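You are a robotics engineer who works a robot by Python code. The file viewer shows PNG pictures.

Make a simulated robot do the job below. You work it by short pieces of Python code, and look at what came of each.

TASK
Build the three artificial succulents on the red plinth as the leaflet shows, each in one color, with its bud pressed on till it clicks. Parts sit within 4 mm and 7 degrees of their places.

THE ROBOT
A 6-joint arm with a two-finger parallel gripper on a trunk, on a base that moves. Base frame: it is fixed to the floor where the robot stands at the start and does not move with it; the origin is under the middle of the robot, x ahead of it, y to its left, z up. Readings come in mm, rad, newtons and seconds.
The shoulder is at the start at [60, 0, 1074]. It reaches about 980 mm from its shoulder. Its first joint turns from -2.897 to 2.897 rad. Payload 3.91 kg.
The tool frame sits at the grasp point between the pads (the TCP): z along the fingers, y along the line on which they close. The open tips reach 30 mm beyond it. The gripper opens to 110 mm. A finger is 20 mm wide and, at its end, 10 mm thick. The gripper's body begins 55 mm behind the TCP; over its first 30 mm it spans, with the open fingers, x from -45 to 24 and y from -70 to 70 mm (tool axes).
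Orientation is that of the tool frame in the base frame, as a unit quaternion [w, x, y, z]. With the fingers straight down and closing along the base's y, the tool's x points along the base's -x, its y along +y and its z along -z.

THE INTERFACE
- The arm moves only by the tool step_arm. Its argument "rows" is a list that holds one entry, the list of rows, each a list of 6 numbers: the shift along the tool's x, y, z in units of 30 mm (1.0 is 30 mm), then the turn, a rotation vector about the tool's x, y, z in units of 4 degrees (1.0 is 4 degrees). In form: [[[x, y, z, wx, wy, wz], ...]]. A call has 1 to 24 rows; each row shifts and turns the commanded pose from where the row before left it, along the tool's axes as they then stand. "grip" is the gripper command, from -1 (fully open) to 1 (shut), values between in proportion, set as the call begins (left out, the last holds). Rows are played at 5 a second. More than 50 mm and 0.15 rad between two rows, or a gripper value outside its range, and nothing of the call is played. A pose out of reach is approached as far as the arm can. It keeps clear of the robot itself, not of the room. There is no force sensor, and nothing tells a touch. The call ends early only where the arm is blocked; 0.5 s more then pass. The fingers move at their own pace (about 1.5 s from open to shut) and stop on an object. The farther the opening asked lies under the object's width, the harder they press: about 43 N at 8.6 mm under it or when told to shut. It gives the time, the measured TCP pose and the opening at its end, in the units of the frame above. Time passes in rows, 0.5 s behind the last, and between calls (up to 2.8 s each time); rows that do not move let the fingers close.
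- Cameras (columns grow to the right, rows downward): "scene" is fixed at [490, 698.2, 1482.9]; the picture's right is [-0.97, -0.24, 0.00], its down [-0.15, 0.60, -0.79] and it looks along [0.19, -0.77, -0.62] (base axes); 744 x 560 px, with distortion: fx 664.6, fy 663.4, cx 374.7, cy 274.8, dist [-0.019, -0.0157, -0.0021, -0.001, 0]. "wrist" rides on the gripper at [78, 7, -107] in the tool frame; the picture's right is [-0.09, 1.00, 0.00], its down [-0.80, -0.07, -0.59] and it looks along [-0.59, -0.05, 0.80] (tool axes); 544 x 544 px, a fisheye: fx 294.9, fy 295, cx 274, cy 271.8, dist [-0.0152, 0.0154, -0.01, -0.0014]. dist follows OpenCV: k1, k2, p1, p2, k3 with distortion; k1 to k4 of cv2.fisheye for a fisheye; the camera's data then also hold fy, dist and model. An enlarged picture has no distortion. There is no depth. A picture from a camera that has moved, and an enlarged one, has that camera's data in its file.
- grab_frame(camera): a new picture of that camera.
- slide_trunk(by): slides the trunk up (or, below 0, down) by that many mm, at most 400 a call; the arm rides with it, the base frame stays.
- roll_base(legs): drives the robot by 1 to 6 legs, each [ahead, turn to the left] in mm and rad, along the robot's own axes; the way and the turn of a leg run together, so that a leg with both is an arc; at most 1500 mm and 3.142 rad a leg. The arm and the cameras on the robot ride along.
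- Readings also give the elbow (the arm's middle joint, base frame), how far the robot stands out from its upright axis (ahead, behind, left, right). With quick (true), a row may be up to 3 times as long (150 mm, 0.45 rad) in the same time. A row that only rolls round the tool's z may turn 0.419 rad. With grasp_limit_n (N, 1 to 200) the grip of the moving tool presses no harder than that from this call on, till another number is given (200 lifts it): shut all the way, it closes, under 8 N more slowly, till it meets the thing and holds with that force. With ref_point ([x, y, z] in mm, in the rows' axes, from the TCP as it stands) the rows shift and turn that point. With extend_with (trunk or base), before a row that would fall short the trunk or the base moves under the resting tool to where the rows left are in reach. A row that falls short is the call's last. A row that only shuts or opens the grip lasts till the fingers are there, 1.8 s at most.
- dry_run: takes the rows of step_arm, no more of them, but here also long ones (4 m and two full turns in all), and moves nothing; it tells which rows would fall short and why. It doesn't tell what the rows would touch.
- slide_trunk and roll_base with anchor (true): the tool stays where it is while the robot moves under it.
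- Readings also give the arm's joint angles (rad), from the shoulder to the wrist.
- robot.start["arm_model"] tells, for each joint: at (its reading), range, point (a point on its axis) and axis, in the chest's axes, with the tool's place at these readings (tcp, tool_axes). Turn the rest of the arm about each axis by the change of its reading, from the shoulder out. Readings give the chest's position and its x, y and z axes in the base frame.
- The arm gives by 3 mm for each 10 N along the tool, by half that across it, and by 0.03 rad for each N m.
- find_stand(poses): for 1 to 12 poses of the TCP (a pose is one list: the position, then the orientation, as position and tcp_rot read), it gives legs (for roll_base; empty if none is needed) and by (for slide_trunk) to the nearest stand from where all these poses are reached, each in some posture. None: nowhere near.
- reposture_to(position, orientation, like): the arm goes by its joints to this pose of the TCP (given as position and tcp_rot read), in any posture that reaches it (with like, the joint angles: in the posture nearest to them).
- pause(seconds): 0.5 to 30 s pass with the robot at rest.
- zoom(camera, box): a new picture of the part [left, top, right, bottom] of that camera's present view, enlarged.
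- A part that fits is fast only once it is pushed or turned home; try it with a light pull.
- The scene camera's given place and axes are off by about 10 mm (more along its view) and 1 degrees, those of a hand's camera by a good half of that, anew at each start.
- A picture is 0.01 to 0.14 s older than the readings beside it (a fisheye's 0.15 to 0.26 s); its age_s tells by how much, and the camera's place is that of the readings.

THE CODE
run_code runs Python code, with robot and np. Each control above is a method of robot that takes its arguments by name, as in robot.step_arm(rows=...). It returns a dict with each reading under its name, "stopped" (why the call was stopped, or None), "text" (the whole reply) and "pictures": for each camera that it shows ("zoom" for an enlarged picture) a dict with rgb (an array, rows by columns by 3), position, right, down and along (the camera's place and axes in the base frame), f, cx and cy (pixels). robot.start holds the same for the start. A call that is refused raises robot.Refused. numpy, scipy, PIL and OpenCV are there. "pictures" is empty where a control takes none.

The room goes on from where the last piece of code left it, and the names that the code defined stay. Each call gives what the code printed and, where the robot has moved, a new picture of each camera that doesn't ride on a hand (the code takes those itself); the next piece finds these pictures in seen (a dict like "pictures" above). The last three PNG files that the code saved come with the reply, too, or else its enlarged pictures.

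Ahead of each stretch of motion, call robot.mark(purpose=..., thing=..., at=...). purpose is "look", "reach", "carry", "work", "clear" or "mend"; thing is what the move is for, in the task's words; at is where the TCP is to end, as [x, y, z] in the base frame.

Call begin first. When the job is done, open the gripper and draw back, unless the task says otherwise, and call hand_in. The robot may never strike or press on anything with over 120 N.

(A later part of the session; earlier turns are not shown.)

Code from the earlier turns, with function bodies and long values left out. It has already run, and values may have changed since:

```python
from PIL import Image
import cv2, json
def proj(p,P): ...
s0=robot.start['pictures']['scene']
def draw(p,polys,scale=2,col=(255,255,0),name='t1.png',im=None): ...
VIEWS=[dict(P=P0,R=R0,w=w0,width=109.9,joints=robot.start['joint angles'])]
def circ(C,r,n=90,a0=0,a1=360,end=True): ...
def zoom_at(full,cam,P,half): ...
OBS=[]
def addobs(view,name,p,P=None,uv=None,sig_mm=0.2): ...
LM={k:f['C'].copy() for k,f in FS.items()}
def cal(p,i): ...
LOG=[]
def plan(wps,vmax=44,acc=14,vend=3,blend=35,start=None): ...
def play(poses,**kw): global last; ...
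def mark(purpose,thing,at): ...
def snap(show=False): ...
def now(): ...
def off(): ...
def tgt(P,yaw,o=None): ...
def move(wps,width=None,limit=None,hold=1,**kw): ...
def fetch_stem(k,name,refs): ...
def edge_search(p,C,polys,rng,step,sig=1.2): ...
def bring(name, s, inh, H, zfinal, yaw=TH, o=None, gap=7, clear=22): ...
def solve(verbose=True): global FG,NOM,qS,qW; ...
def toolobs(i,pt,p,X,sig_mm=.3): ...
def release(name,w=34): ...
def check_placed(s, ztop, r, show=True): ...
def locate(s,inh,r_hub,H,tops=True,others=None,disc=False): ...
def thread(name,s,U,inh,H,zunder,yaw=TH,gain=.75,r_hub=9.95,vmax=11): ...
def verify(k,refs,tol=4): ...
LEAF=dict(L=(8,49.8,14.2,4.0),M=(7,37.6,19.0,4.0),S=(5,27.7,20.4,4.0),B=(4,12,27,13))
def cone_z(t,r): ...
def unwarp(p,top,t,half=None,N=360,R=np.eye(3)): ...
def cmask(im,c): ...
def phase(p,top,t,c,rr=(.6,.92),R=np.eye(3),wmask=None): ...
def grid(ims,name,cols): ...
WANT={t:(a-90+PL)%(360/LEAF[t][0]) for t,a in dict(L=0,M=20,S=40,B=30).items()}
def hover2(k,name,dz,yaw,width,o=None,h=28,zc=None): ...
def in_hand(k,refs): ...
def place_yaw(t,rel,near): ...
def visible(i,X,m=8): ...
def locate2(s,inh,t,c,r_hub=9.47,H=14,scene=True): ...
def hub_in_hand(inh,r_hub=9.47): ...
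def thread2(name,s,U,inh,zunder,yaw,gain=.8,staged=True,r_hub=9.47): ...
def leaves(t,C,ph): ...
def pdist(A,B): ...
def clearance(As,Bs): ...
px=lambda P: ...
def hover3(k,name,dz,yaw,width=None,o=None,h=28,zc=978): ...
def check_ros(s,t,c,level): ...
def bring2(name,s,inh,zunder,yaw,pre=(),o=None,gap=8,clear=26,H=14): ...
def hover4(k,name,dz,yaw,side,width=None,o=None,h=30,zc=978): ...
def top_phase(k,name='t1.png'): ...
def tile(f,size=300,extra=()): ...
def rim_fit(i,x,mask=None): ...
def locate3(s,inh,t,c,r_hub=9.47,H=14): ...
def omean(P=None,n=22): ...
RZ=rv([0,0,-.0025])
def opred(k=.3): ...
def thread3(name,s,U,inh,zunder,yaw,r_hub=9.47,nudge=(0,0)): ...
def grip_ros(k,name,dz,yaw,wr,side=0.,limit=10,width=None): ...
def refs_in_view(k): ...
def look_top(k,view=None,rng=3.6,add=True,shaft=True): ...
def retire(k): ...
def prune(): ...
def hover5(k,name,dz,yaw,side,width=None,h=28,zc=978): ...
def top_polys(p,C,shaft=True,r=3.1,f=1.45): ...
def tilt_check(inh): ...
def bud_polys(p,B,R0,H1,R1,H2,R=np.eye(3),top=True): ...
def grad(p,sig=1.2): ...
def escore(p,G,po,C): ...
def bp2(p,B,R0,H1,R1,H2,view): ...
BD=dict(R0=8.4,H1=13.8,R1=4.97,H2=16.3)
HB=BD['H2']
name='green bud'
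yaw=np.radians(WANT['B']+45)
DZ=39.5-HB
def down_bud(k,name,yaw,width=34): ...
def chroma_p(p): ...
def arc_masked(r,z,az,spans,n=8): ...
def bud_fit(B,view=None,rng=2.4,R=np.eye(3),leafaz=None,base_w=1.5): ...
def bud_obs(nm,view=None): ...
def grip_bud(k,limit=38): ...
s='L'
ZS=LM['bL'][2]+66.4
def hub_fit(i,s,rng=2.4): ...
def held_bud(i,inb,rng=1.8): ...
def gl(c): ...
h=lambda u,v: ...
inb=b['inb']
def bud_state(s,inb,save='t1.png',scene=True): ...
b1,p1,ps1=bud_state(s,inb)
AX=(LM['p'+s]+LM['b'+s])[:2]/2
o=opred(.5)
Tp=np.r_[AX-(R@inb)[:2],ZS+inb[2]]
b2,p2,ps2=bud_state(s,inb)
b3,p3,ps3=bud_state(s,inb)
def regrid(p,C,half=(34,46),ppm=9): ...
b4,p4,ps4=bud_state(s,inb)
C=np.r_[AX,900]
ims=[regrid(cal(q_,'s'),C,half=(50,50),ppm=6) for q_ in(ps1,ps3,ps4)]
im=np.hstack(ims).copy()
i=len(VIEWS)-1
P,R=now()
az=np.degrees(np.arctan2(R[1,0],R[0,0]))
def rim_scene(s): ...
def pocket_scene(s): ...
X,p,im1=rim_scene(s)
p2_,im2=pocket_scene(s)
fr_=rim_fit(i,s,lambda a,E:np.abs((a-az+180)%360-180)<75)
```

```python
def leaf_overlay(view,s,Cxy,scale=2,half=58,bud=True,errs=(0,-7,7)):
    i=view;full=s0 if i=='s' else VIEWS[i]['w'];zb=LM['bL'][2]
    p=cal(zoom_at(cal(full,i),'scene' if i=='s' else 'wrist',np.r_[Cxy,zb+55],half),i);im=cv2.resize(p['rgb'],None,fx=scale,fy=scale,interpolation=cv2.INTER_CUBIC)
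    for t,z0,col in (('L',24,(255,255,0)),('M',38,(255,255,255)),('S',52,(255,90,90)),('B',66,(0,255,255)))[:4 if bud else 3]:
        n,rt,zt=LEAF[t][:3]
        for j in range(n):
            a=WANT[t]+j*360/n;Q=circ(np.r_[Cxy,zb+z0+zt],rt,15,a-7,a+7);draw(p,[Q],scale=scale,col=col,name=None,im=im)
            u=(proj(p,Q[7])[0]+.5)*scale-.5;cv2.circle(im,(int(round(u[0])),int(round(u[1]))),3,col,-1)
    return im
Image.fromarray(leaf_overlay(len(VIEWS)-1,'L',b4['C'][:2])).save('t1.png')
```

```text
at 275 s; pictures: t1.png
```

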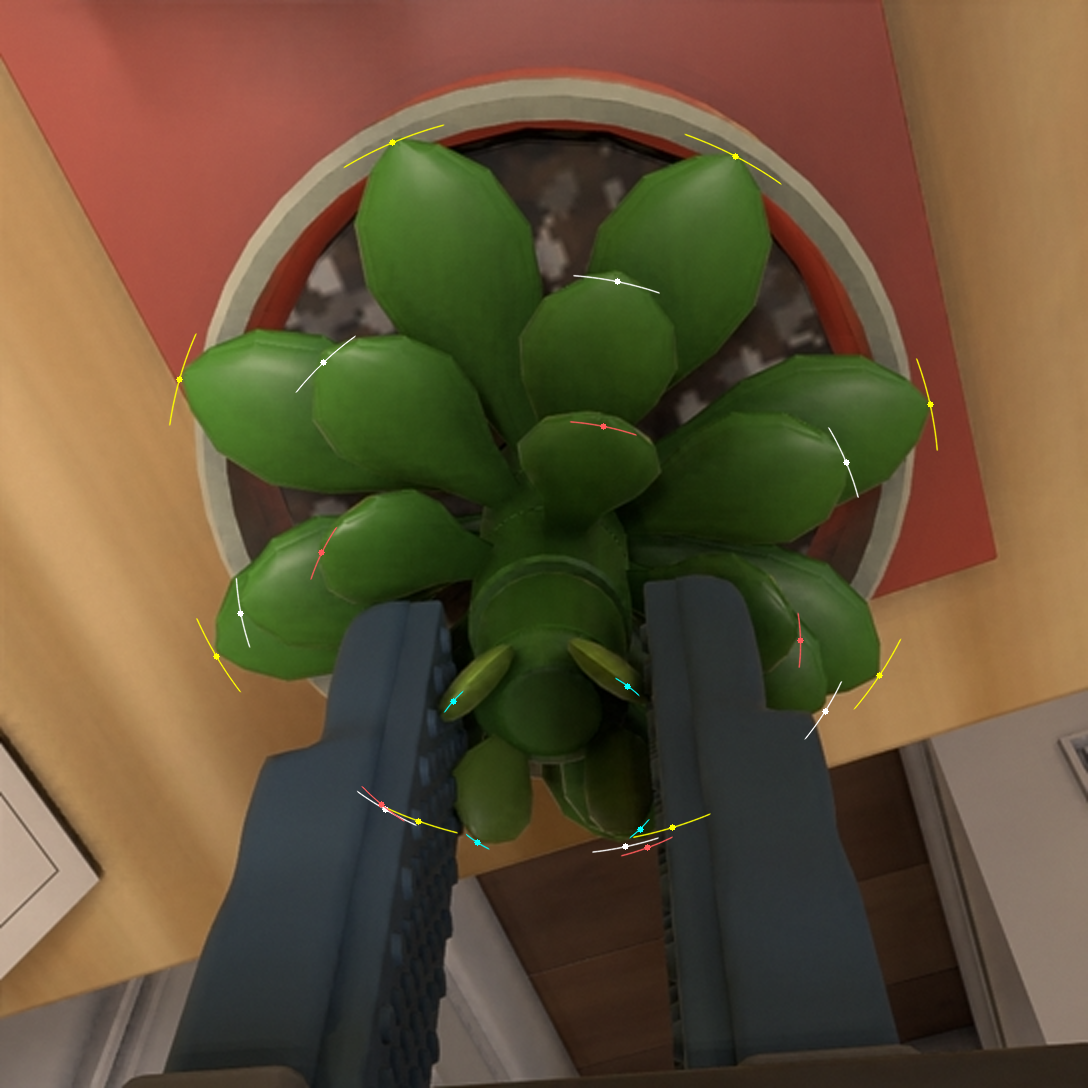

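```python
release('green bud',w=32)
k='Bt';name='teal bud'
hover5(k,name,DZ,yaw,0.,h=30,zc=992)
q=bud_obs(k);bud_obs(k,'s');bud_obs('Bp');solve(False);P,R=now();print('rel',(R.T@(LM[k]-P)).round(2),'off',off()[0].round(2))
def placed_bud(s,xy):
    B=np.r_[xy,LM['bL'][2]+66.4];p=cal(zoom_at(cal(s0,'s'),'scene',B+[0,0,3],22),'s');d=p['position']-B;az=np.degrees(np.arctan2(d[1],d[0]))
    po=[(circ([0,0,.25],8.4,50,az-80,az+80),1.5),(circ([0,0,BD['H1n']],8.4,40,az-70,az+70),.8),(circ([0,0,HB],4.97,30,az+110,az+250),.7)]
    for sg in(-1,1):
        a=np.radians(az+sg*90);po.append((np.c_[np.full(14,8.4*np.cos(a)),np.full(14,8.4*np.sin(a)),np.linspace(.5,11,14)],.5))
    C,_=edge_search(p,B,po,3,.2);C,_=edge_search(p,C,po,.3,.05);print('bud',s,C.round(2),'from pocket',(C-LM['p'+s])[:2].round(2))
    im=draw(p,[q_+C for q_,_ in po],name=None,scale=2.4);c=((proj(p,C+[0,0,6])[0]+.5)*2.4).astype(int);return C,im[c[1]-408:c[1]+408,c[0]-408:c[0]+408]
CL,im=placed_bud('L',b4['C'][:2]);Image.fromarray(np.hstack([q['im'],im])).save('t1.png')
```

```text
t 276.0 rows 1 cmd [759.1 274.6 956.8] err [ 3.  -0.3  2.7] [ 2.  1. -4.] w 32.3 stop None
t 279.7 rows 18 cmd [ 585.1 -174.8  870.4] err [1.7 1.4 1.1] [ 3.  2. -1.] w 32.3 stop None
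view 95 mount [  77.5    7.4 -106.8] pic-cmd [1.64 1.26 1.27] [ 2.7  1.7 -1.2]
Bt 95 d [-1.92  2.22] base-top [0.16 0.32] sc 0.65
Bt s d [-0.06  0.48] base-top [ 0.   -0.32] sc 0.62
Bp 95 d [-1.8   2.58] base-top [ 0.72 -0.48] sc 0.65
rel [ 0.45  1.2  51.42] off [ 3.16 -0.57  1.59]
bud L [761.95 272.78 923.79] from pocket [ 0.37 -2.16]
at 280 s; pictures: scene, w.png, t1.png
```

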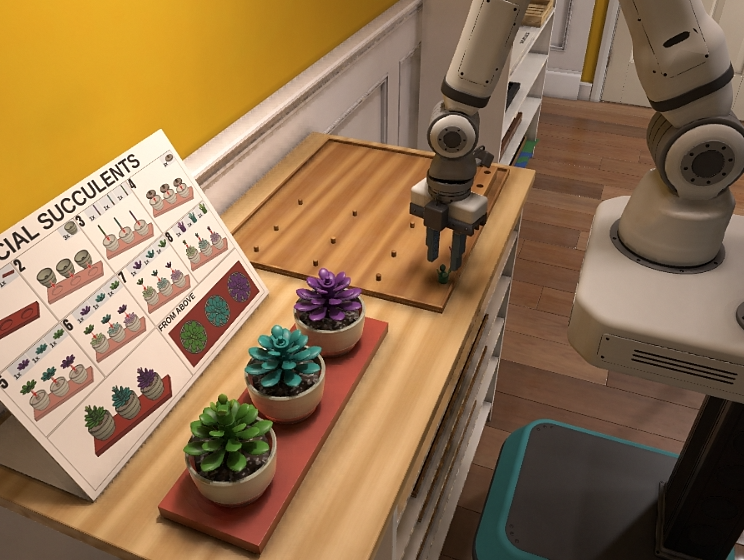

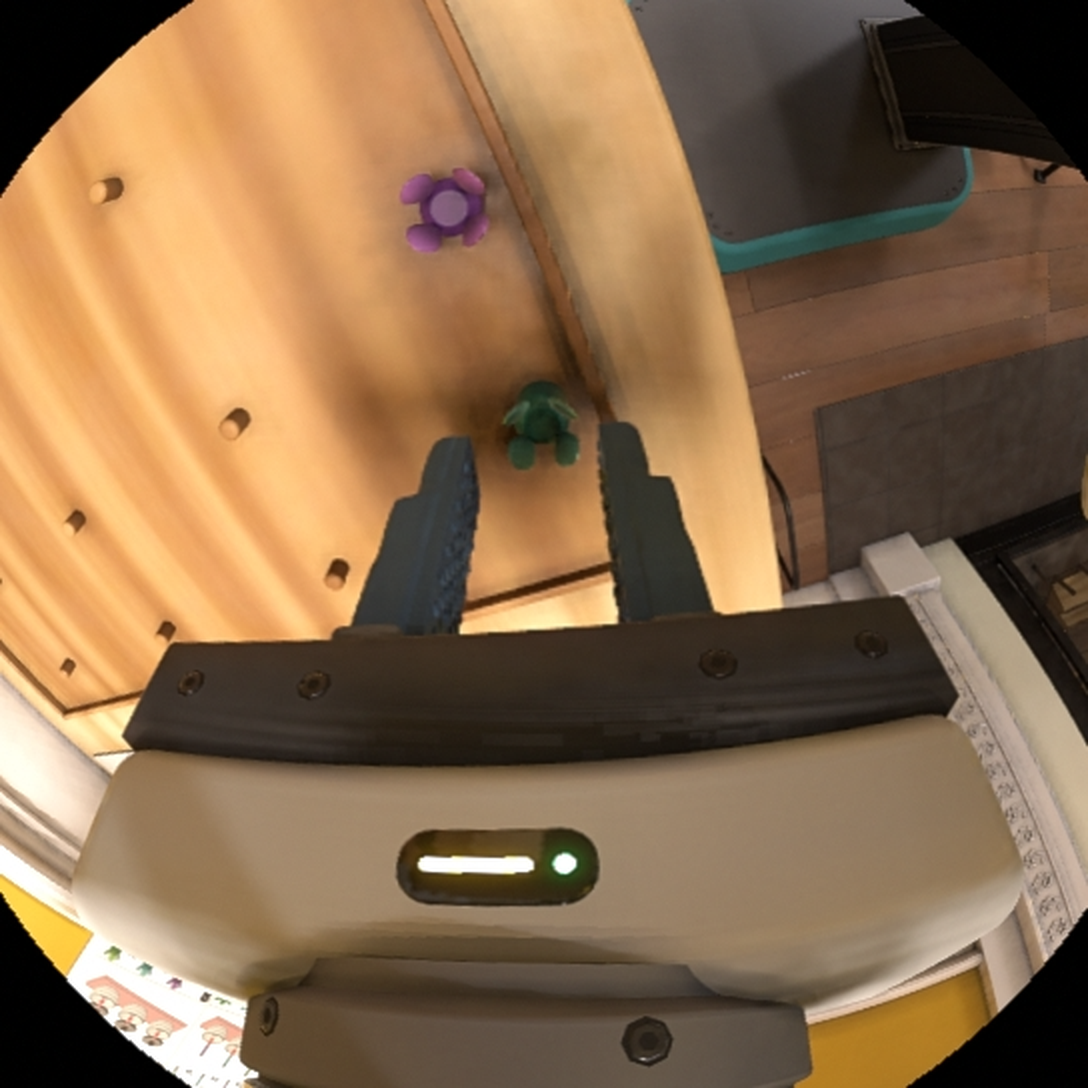

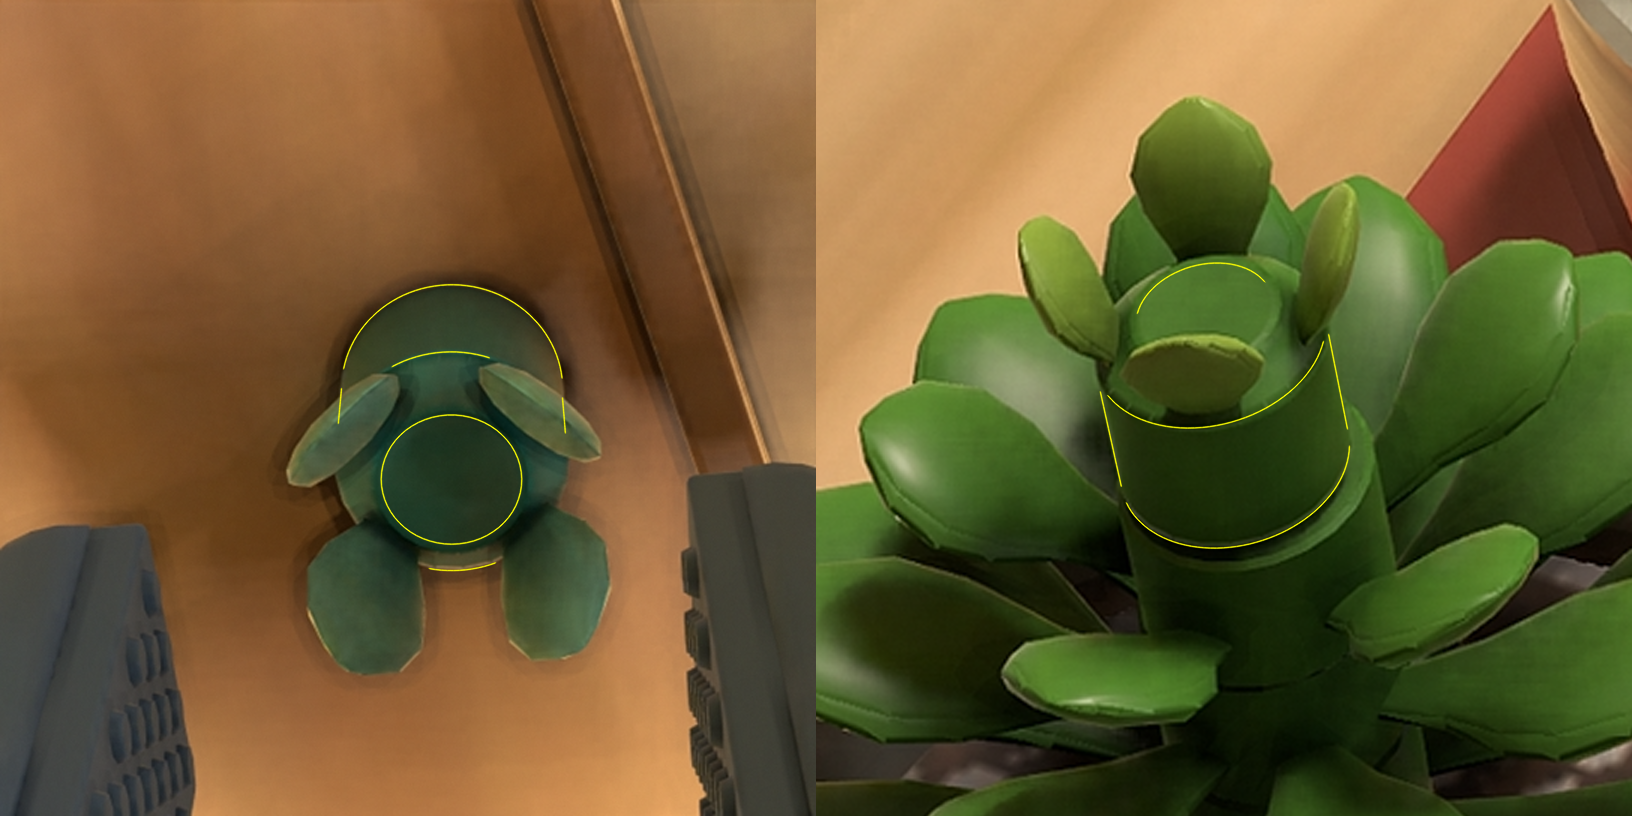

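```python
def down_bud(k,name,yaw,kk=.7):
    P,R=now();G=LM[k]+[0,0,DZ];mark('reach',name,G);o=opred(kk);print('o',o[0].round(2))
    move([tgt(G+[0,0,(P[2]-G[2])*.7],yaw,o)+(3,),tgt(G,yaw,o)],vmax=10,acc=6,vend=2,hold=1)
    snap();q=bud_obs(k);solve(False);P,R=now()
    print('rel',(R.T@(LM[k]-P)).round(2),'off',off()[0].round(2));Image.fromarray(q['im']).save('t1.png');return R.T@(LM[k]-P)
rel_=down_bud(k,name,yaw)
if abs(rel_[1])<.75 and abs(rel_[0])<1.6: inb,q=grip_bud(k)
```

```text
o [ 2.9  -0.63  2.62]
t 281.0 rows 6 cmd [ 584.  -174.5  841.2] err [1.2 0.  2. ] [ 3. -1. -4.] w 32.3 stop None
view 96 mount [  77.3    6.7 -106.2] pic-cmd [ 1.43 -0.05  1.9 ] [ 2.8 -0.3 -2.1]
Bt 96 d [-0.78  0.84] base-top [0.   0.16] sc 0.75
rel [-0.35 -0.6  22.35] off [ 2.06 -0.57  1.82]
t 282.1 rows 1 cmd [ 584.  -174.5  841.2] err [1.3 0.1 1.9] [ 2.  1. -4.] w 20.3 stop None
view 97 mount [  77.5    6.8 -106.2] pic-cmd [1.48 0.02 1.81] [ 2.3  0.6 -2.2]
base in hand [-0.43  0.07 38.64] by top [-0.17 -0.13 38.64] tilt deg [-1.1  0.8] moved [-1.2   0.72  0.  ]
at 282 s; pictures: scene, w.png, t1.png
```

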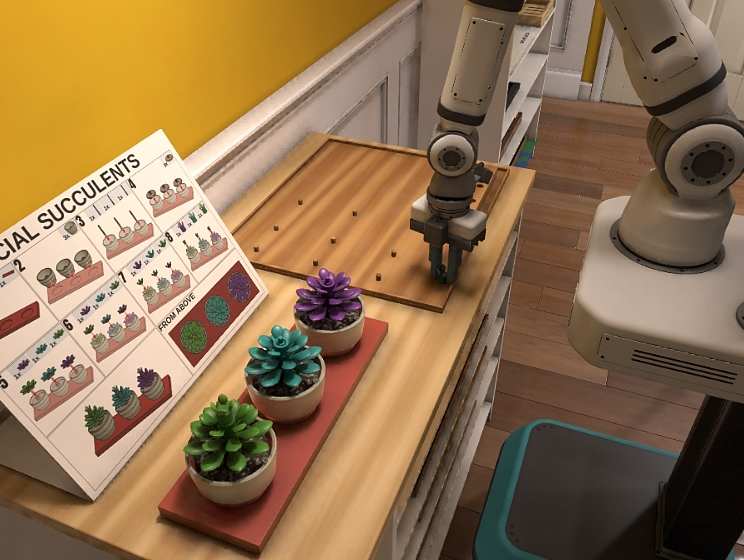

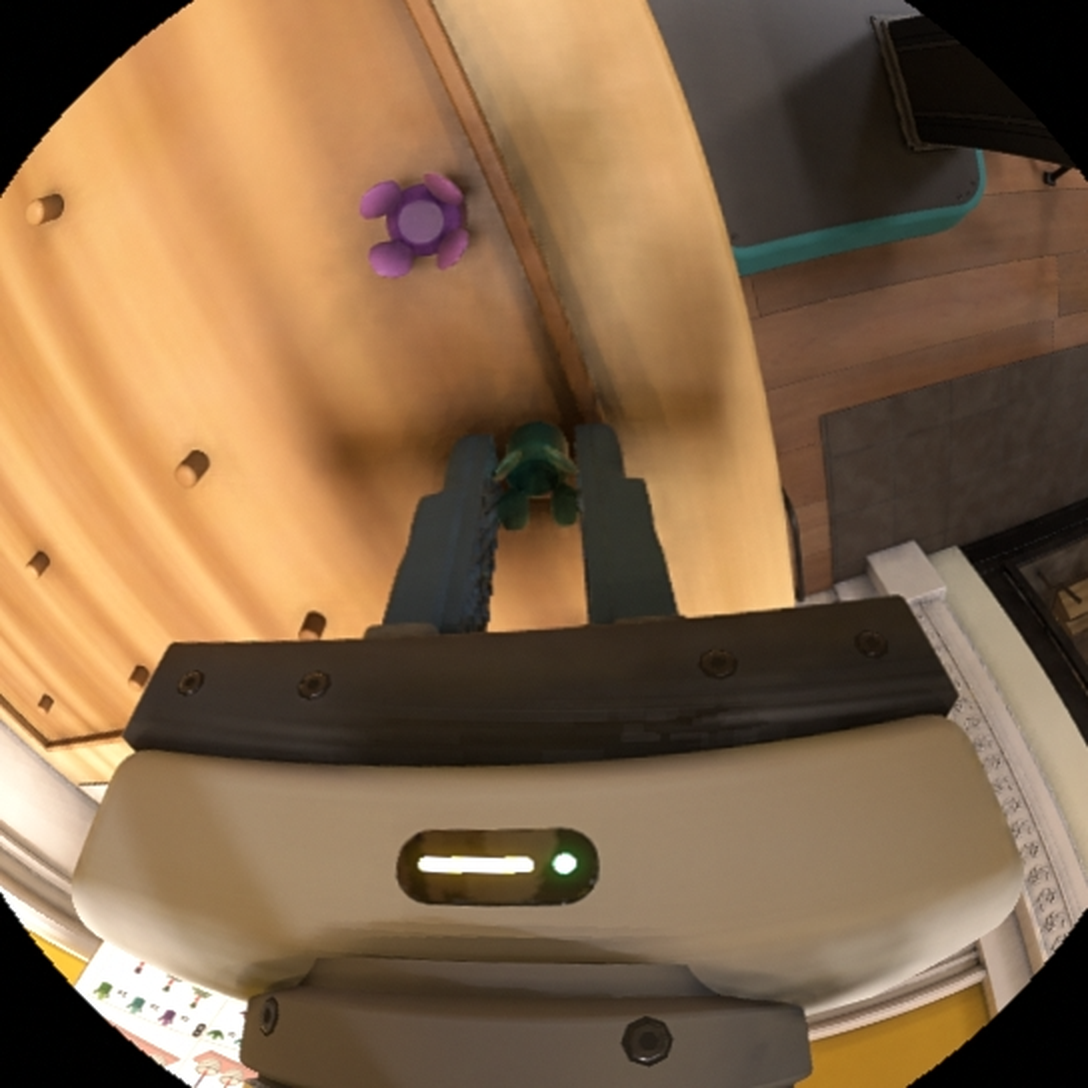

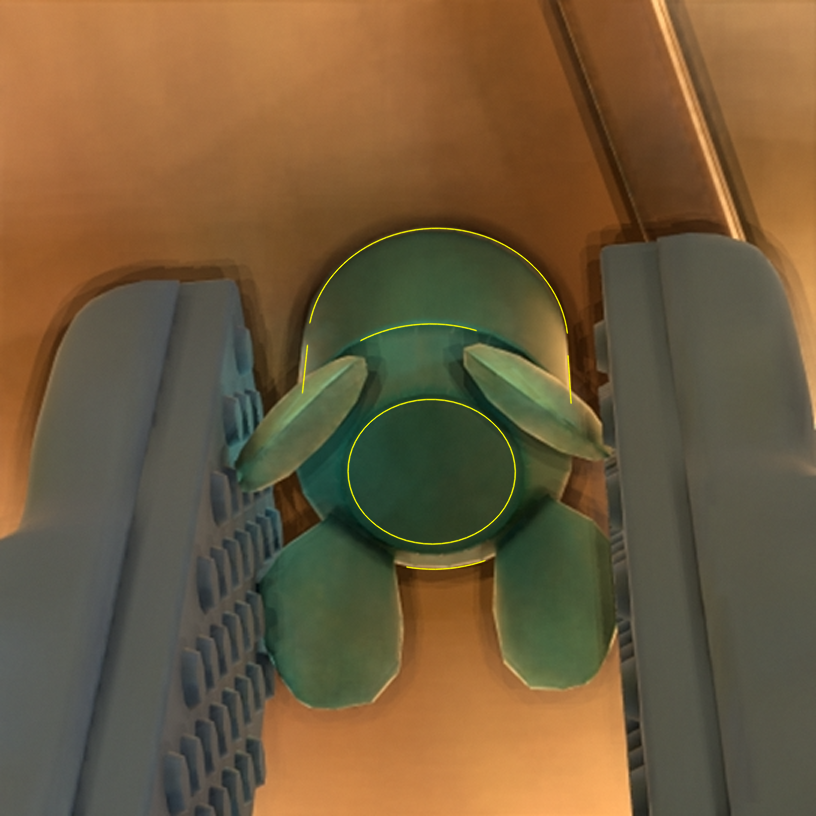

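```python
def over_stem(name,s,inb):
    if any(o_[1]=='t'+s for o_ in OBS):retire('t'+s)
    look_top('t'+s,'s',shaft=False);solve(False);print('tip',LM['t'+s].round(2),'hub',LM['h'+s].round(2),'pocket',LM['p'+s].round(2),'rim',LM['r'+s].round(2))
    bring2(name,s,inb,ZS,yaw,o=(omean(LM['t'+s]),RZ),gap=7,clear=26,H=0)
    i=len(VIEWS)-1;hf=hub_fit(i,s,3);b=held_bud(i,inb)
    print('hub d',(hf['C']-LM['h'+s]).round(2),'in hand',b['inb'].round(2),'was',inb.round(2),'base-top',(b['Cb']-b['Ct']).round(2))
    print('bud - hub',(b['C']-hf['C']).round(2),'tip - hub',(LM['t'+s]-LM['h'+s]).round(2))
    addobs(i,'h'+s,hf['p'],hf['C']);solve(False);P,R=now();print('bud - tip',(P+R@b['inb']-LM['t'+s]).round(2),'off',off()[0].round(2))
    Image.fromarray(np.hstack([hf['im'],b['im']])).save('t1.png');return b['inb'],(b['C']-hf['C'])-(LM['t'+s]-LM['h'+s])
s='M';inb,e_=over_stem(name,s,inb);print(e_)
```

```text
tM s d [ 0.   -0.05] score 1.13
tip [744.34 145.67 932.85] hub [744.21 145.36 923.37] pocket [742.08 146.54 819.72] rim [743.6  145.87 877.51]
t 285.1 rows 14 cmd [741.6 146.  974.7] err [2.3 0.6 4.4] [ 3.  2. -4.] w 20.2 stop None
view 98 mount [  77.8    7.8 -106.3] pic-cmd [2.01 0.41 4.3 ] [ 2.5  1.8 -3.3]
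hub d [1.35 0.26 0.  ] in hand [-0.24 -0.09 38.64] was [-2.100e-01 -3.000e-02  3.864e+01] base-top [0.06 0.06 0.  ]
bud - hub [-1.87  1.08 16.99] tip - hub [0.13 0.31 9.47]
bud - tip [-1.71  0.89  7.25] off [1.   0.28 4.03]
[-1.8686286   0.76092148  7.51418705]
at 285 s; pictures: scene, w.png, t1.png
```

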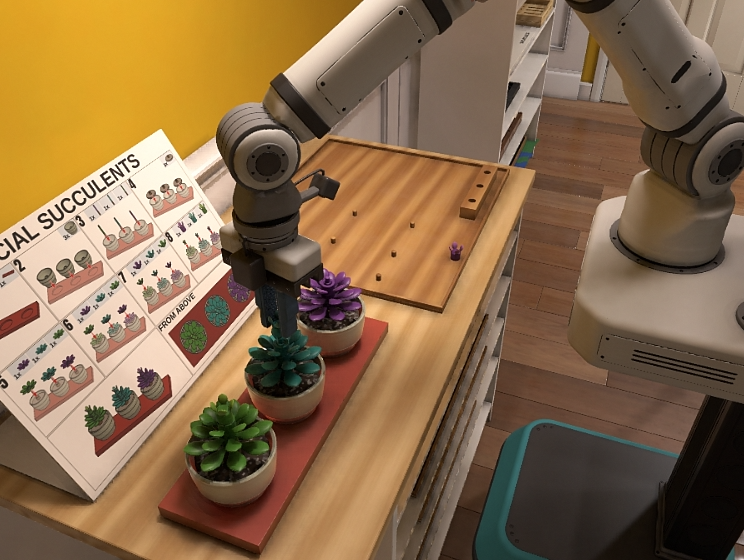

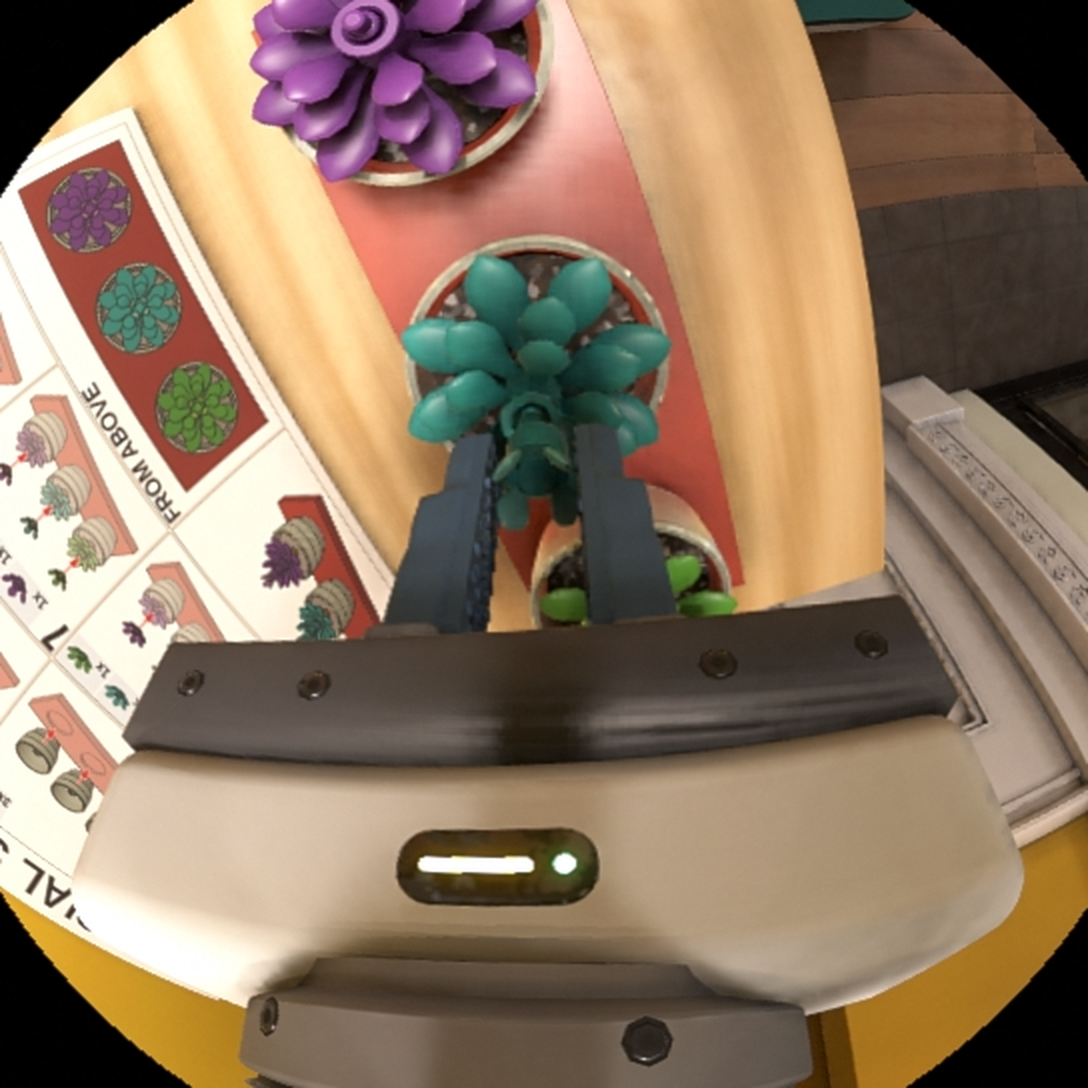

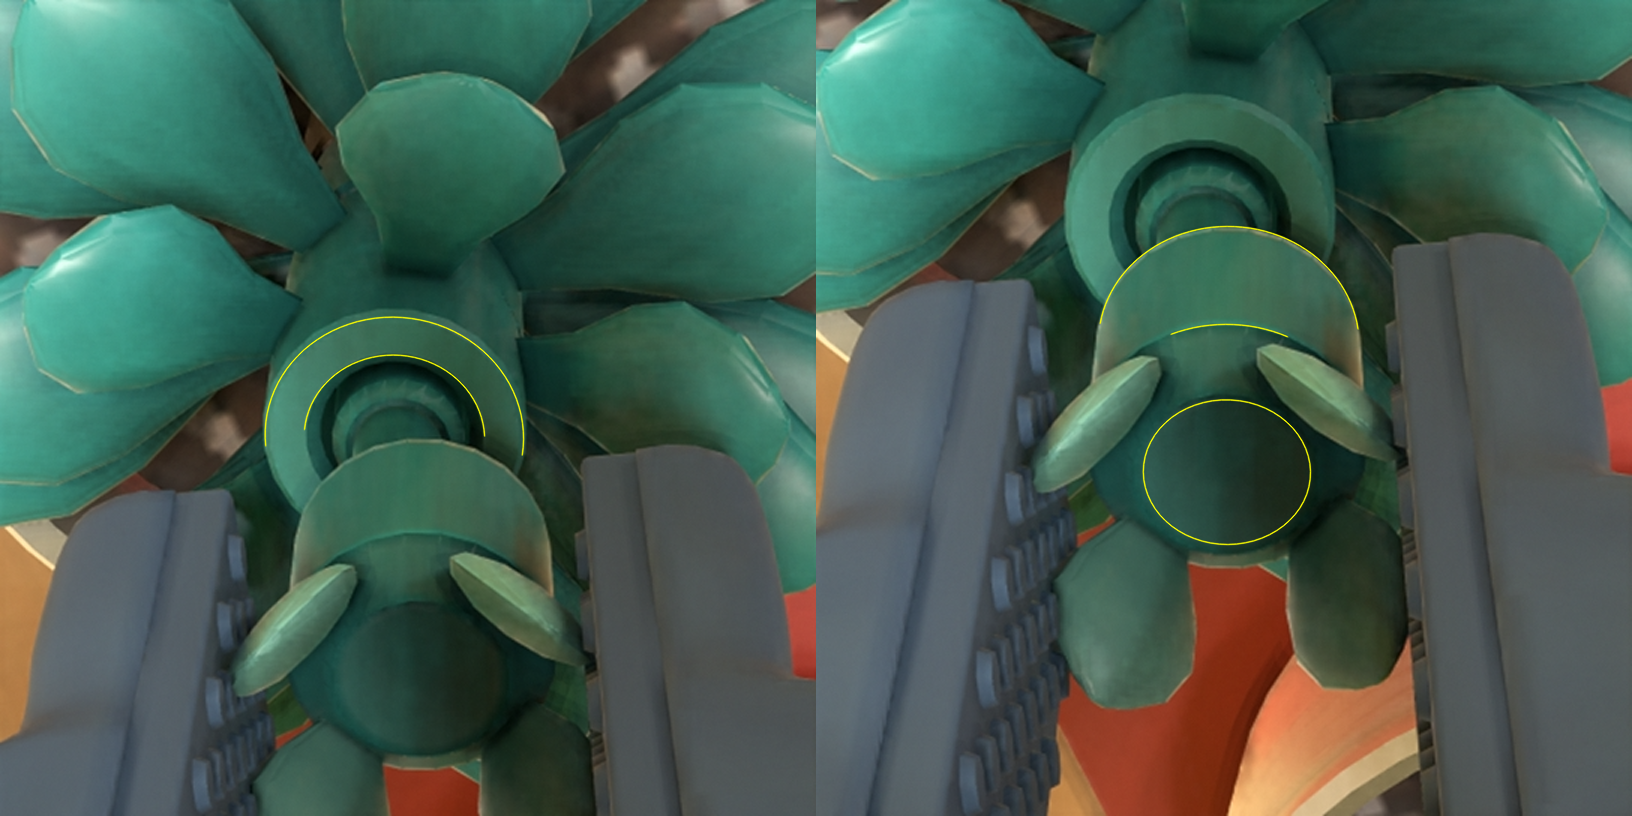

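```python
def enter(name,s,inb,adj=(0,0),kk=.5):
    P,R=now();o=opred(kk);d=(LM['t'+s]-(P+R@inb))[:2]+adj;print('o',o[0].round(2),'d',d.round(2));assert np.linalg.norm(d)<3
    T=np.array([P[0]+d[0],P[1]+d[1],LM['t'+s][2]+inb[2]]);mark('carry',name,[T[0],T[1],ZS+inb[2]])
    play(plan([tgt(T+[0,0,3],yaw,o)+(1.5,),tgt(T-[0,0,4.5],yaw,o)],vmax=4,acc=3,vend=2))
    return bud_state(s,inb)
b1,p1,ps1=enter(name,s,inb,adj=(-.2,0))
```

```text
o [ 1.7  -0.04  4.22] d [ 1.51 -0.89]
t 286.3 rows 4 cmd [742.4 145.5 962.8] err [ 1.6 -2.1  3. ] [ 3.  2. -4.] w 20.2 stop None
view 99 mount [  74.5    7.4 -106.1] pic-cmd [ 2.04 -0.72  2.85] [ 3.2  2.1 -2.3]
in hand [-0.25 -0.13 38.64] change [-0.02 -0.04 -0.  ] base-top [0.12 0.06] base z 926.98 xy-tip [ 0.18 -0.65] off [ 2.04 -0.72  2.85] w 20.2
at 286 s; pictures: scene, t1.png
```

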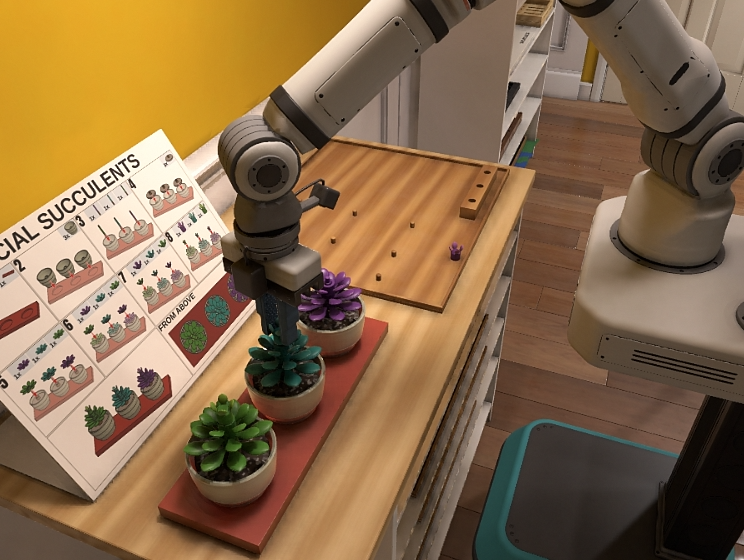

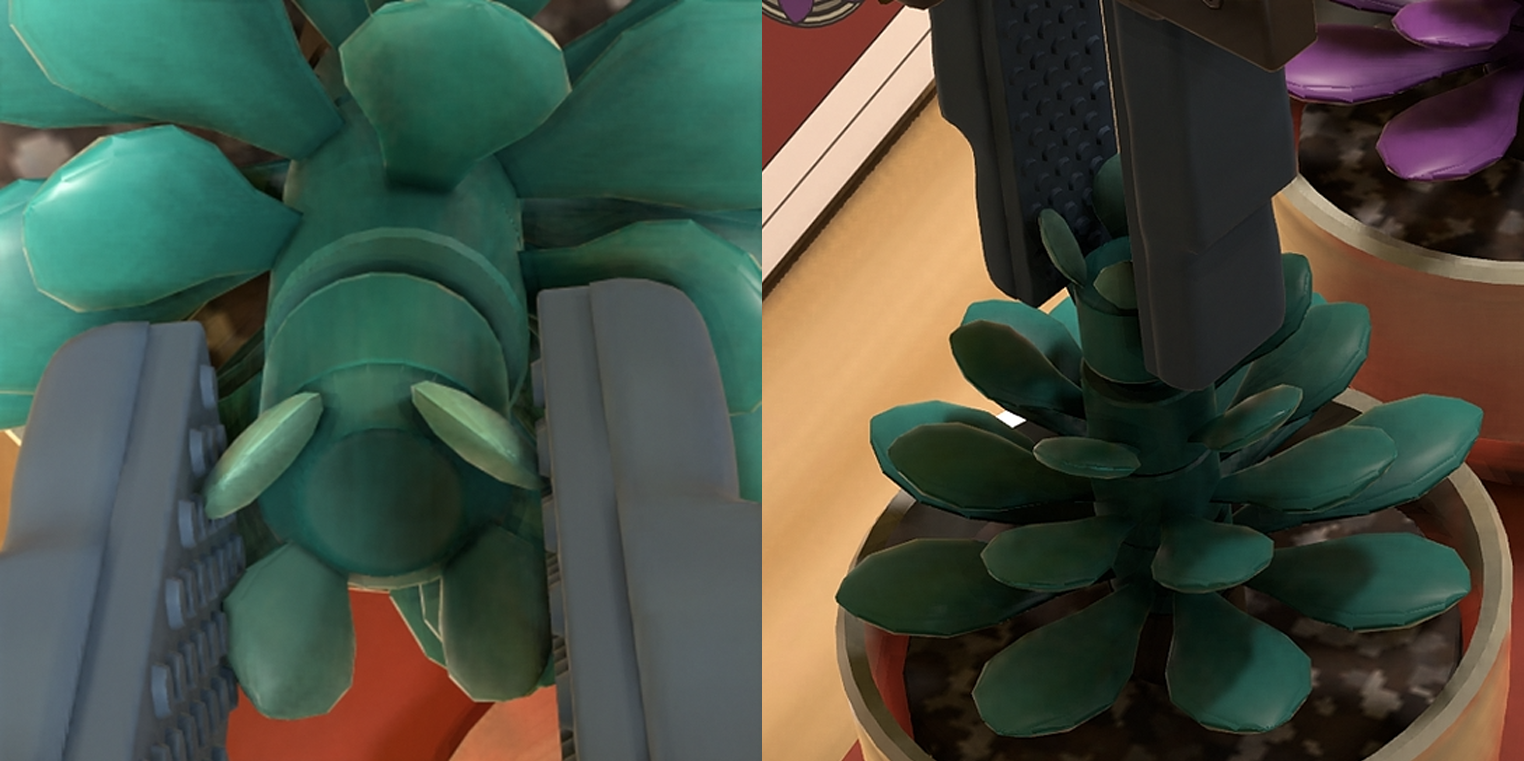

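```python
def press(name,s,inb,AX,over=7.):
    P,R=now();o=opred(.4);Tp=np.r_[AX-(R@inb)[:2],ZS+inb[2]];print('o',o[0].round(2))
    mark('work',name,Tp)
    move([tgt(Tp+[0,0,1.2],yaw,o)+(1,),tgt(Tp-[0,0,over],yaw,o)],vmax=3,acc=2,vend=1.5,hold=1)
    return (Tp,o)+bud_state(s,inb)
def pull(name,s,inb,Tp,o,up=6.):
    mark('work',name,Tp+[0,0,up]);move([tgt(Tp+[0,0,up],yaw,o)],vmax=5,acc=4,vend=2,hold=1)
    return bud_state(s,inb,save='t2.png')
def compare(pss,AX,name='t3.png'):
    C=np.r_[AX,903];im=np.hstack([regrid(cal(q_,'s'),C,half=(52,48),ppm=6) for q_ in pss]).copy()
    for y in range(0,im.shape[0],60):im[y,::4]=255
    Image.fromarray(im).save(name)
AX=(LM['p'+s]+LM['b'+s])[:2]/2;print(AX)
Tp,o,b2,p2,ps2=press(name,s,inb,AX)
if b2['C'][2]<924.4:
    b3,p3,ps3=pull(name,s,inb,Tp,o);compare((ps1,ps2,ps3),AX)
```

```text
[742.75917239 146.2337529 ]
o [ 2.22 -0.54  3.57]
t 287.6 rows 6 cmd [740.4 146.5 951.8] err [ 1.5 -0.6 10.8] [ 5. -4. -2.] w 20.3 stop None
view 100 mount [  75.7    7.  -106.8] pic-cmd [ 1.91  0.12 10.9 ] [ 5.2 -4.  -2. ]
in hand [-0.18 -0.07 38.64] change [ 0.05  0.02 -0.  ] base-top [0.12 0.12] base z 924.11 xy-tip [-1.75  1.25] off [ 1.91  0.12 10.9 ] w 20.3
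t 288.7 rows 5 cmd [740.4 146.5 964.8] err [ 2.4 -1.6  1.9] [ 4.  1. -2.] w 20.2 stop None
view 101 mount [  77.1    6.8 -105.8] pic-cmd [ 2.65 -1.57  1.5 ] [ 4.4 -0.1 -2. ]
in hand [-0.14 -0.05 38.64] change [ 0.1   0.05 -0.  ] base-top [0. 0.] base z 927.71 xy-tip [-1.2  -0.51] off [ 2.65 -1.57  1.5 ] w 20.2
at 289 s; pictures: scene, t1.png, t2.png, t3.png
```

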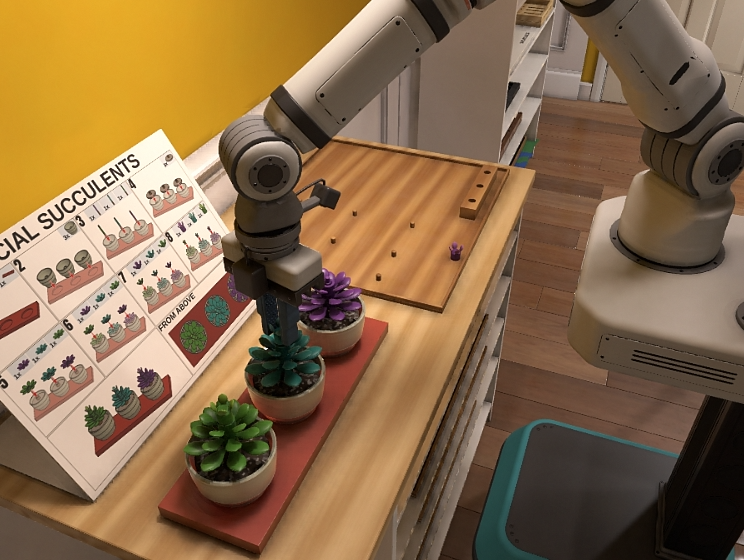

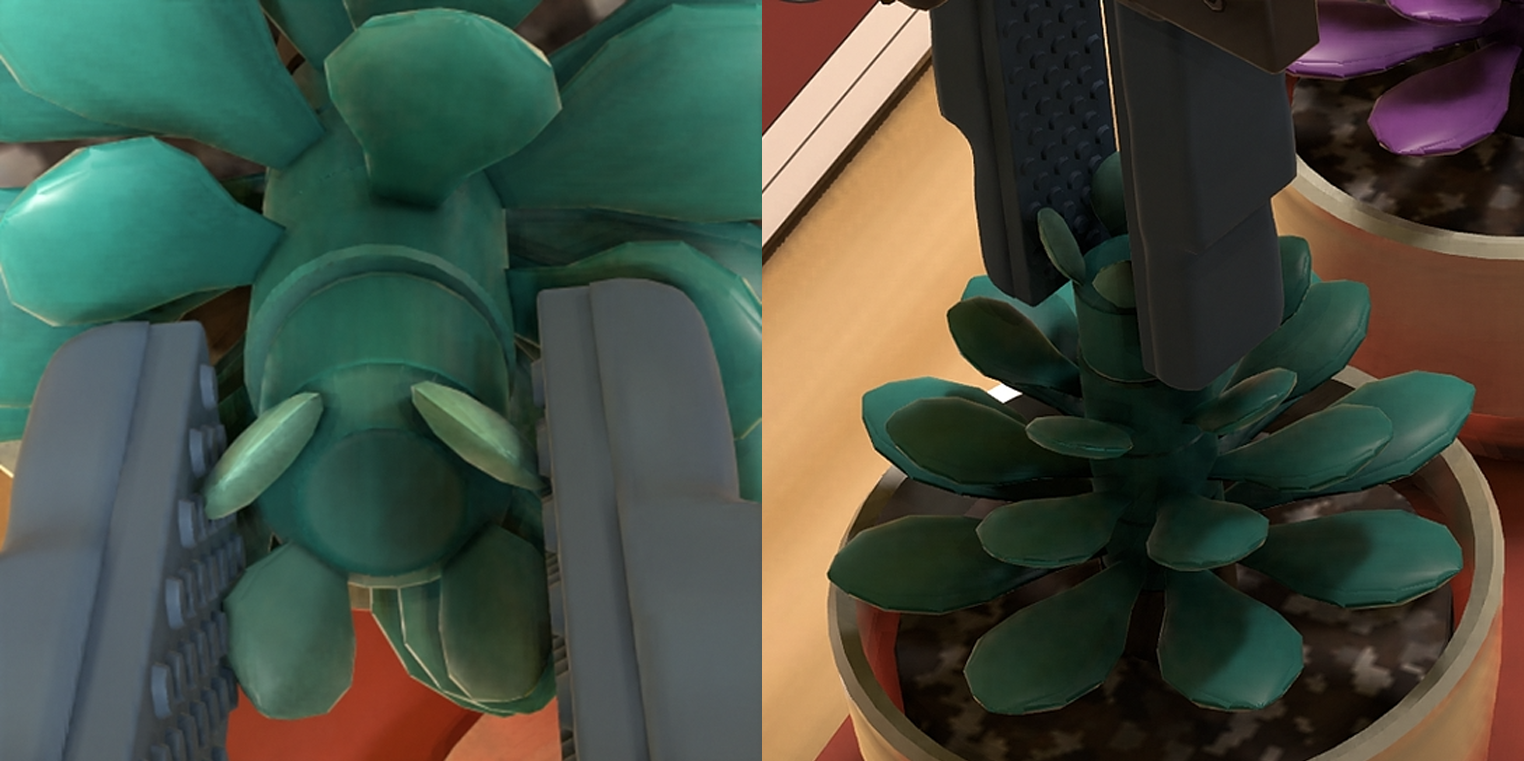

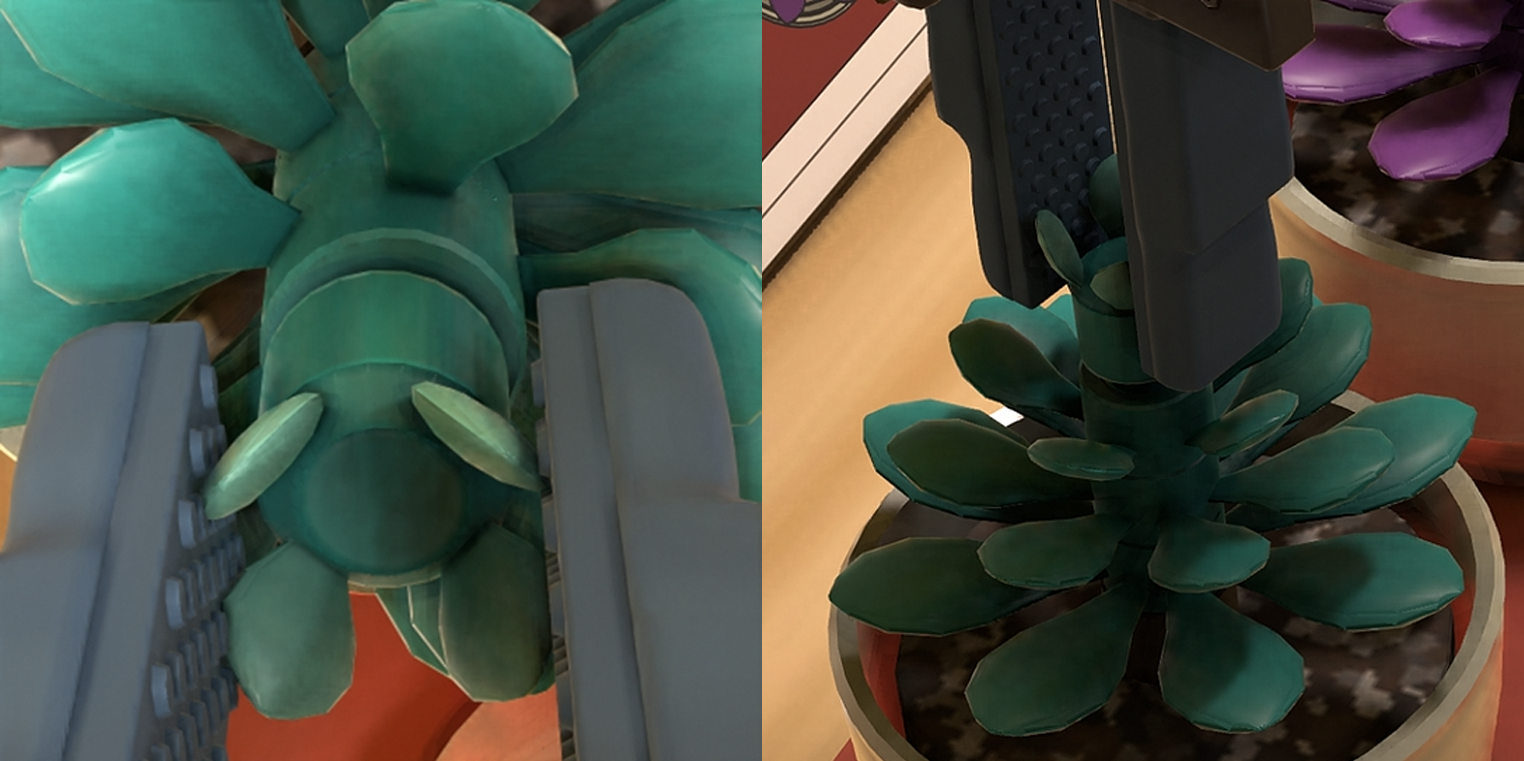

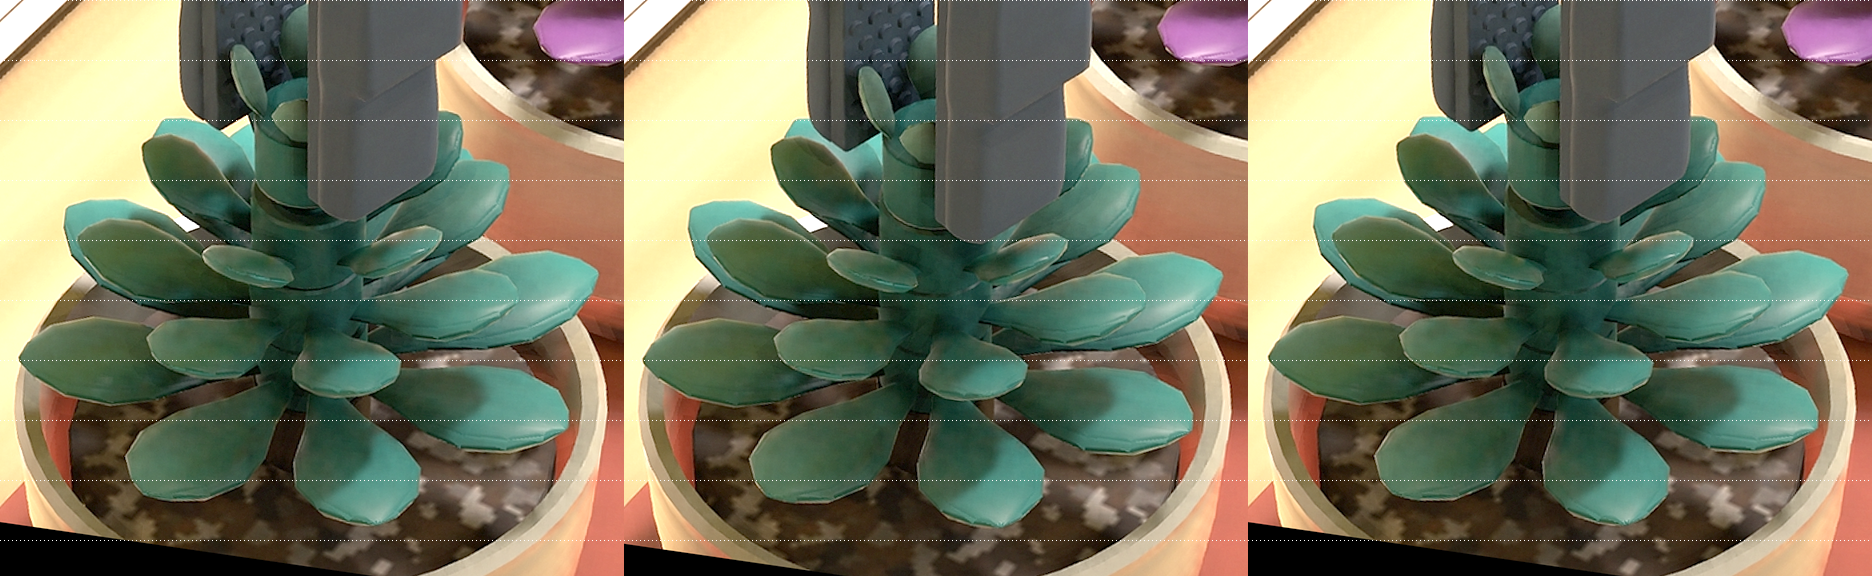

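```python
def gapshot(X,name='t1.png',ref=None):
    p=cal(zoom_at(cal(s0,'s'),'scene',X-[0,0,3],14),'s');im=regrid(p,np.r_[X[:2],926],half=(16,14),ppm=30).astype(float)
    im=(255*np.clip(im/150,0,1)).astype(np.uint8);Image.fromarray(im).save(name);return p
gapshot(b3['C'])
print([(np.array(l[2])-l[0]).round(1).tolist() for l in LOG[-22:]])
```

```text
[[2.3, -1.8, 3.5], [2.2, -1.8, 3.6], [2.5, 1.0, 4.4], [1.4, -0.1, 2.7], [3.0, 0.4, 4.9], [2.1, -0.3, 2.7], [1.0, -1.8, 4.5], [1.6, -1.6, 3.6], [1.9, -1.6, 3.1], [3.2, -0.2, 2.6], [2.3, 0.1, 3.4], [4.0, -0.8, 9.4], [2.7, -1.1, 2.3], [2.5, -1.6, 4.5], [3.0, -0.3, 2.7], [1.7, 1.4, 1.1], [1.2, 0.0, 2.0], [1.3, 0.1, 1.9], [2.3, 0.6, 4.4], [1.6, -2.1, 3.0], [1.5, -0.6, 10.8], [2.4, -1.6, 1.9]]
at 289 s; pictures: t1.png
```

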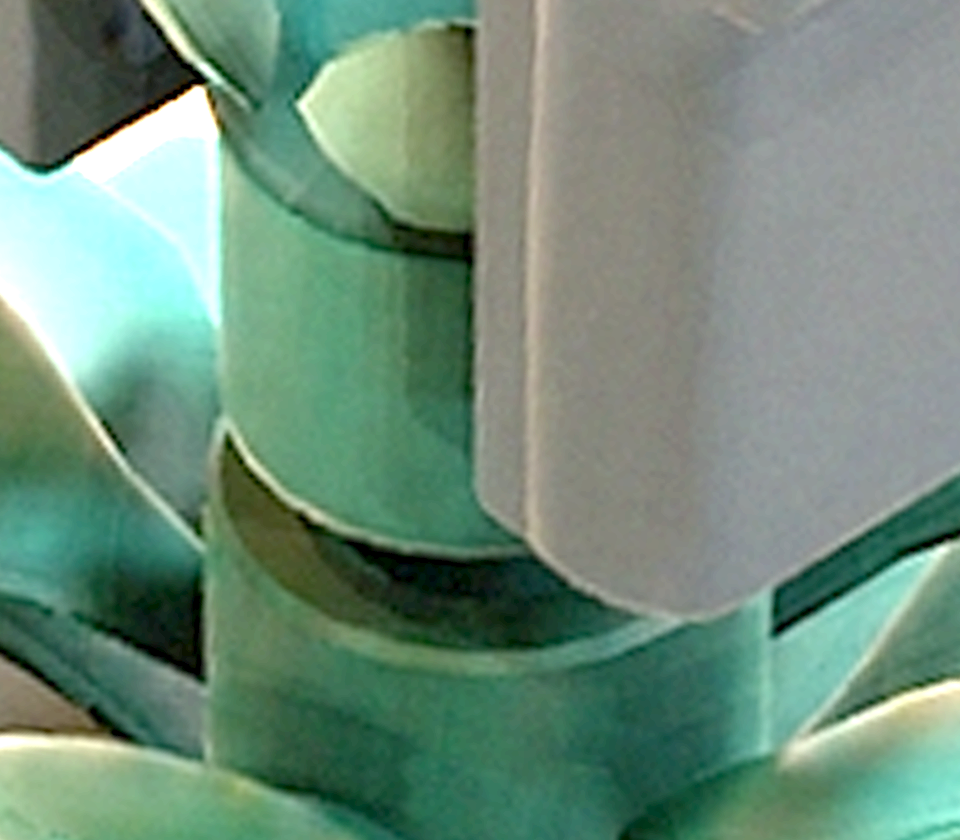

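```python
b3b,p3b,ps3b=pull(name,s,inb,Tp,o,up=10.)
compare((ps1,ps3,ps3b),AX);gapshot(b3b['C']);
```

```text
t 289.4 rows 3 cmd [740.4 146.5 968.8] err [ 3.7 -1.3  1.4] [ 3. -1. -2.] w 20.2 stop None
view 102 mount [  77.6    8.6 -106.4] pic-cmd [ 2.95 -1.09  1.34] [ 4.   0.1 -2. ]
in hand [-0.14 -0.05 38.64] change [ 0.1   0.05 -0.  ] base-top [0. 0.] base z 931.54 xy-tip [-0.91 -0.05] off [ 2.95 -1.09  1.34] w 20.2
at 289 s; pictures: scene, t2.png, t3.png, t1.png
```

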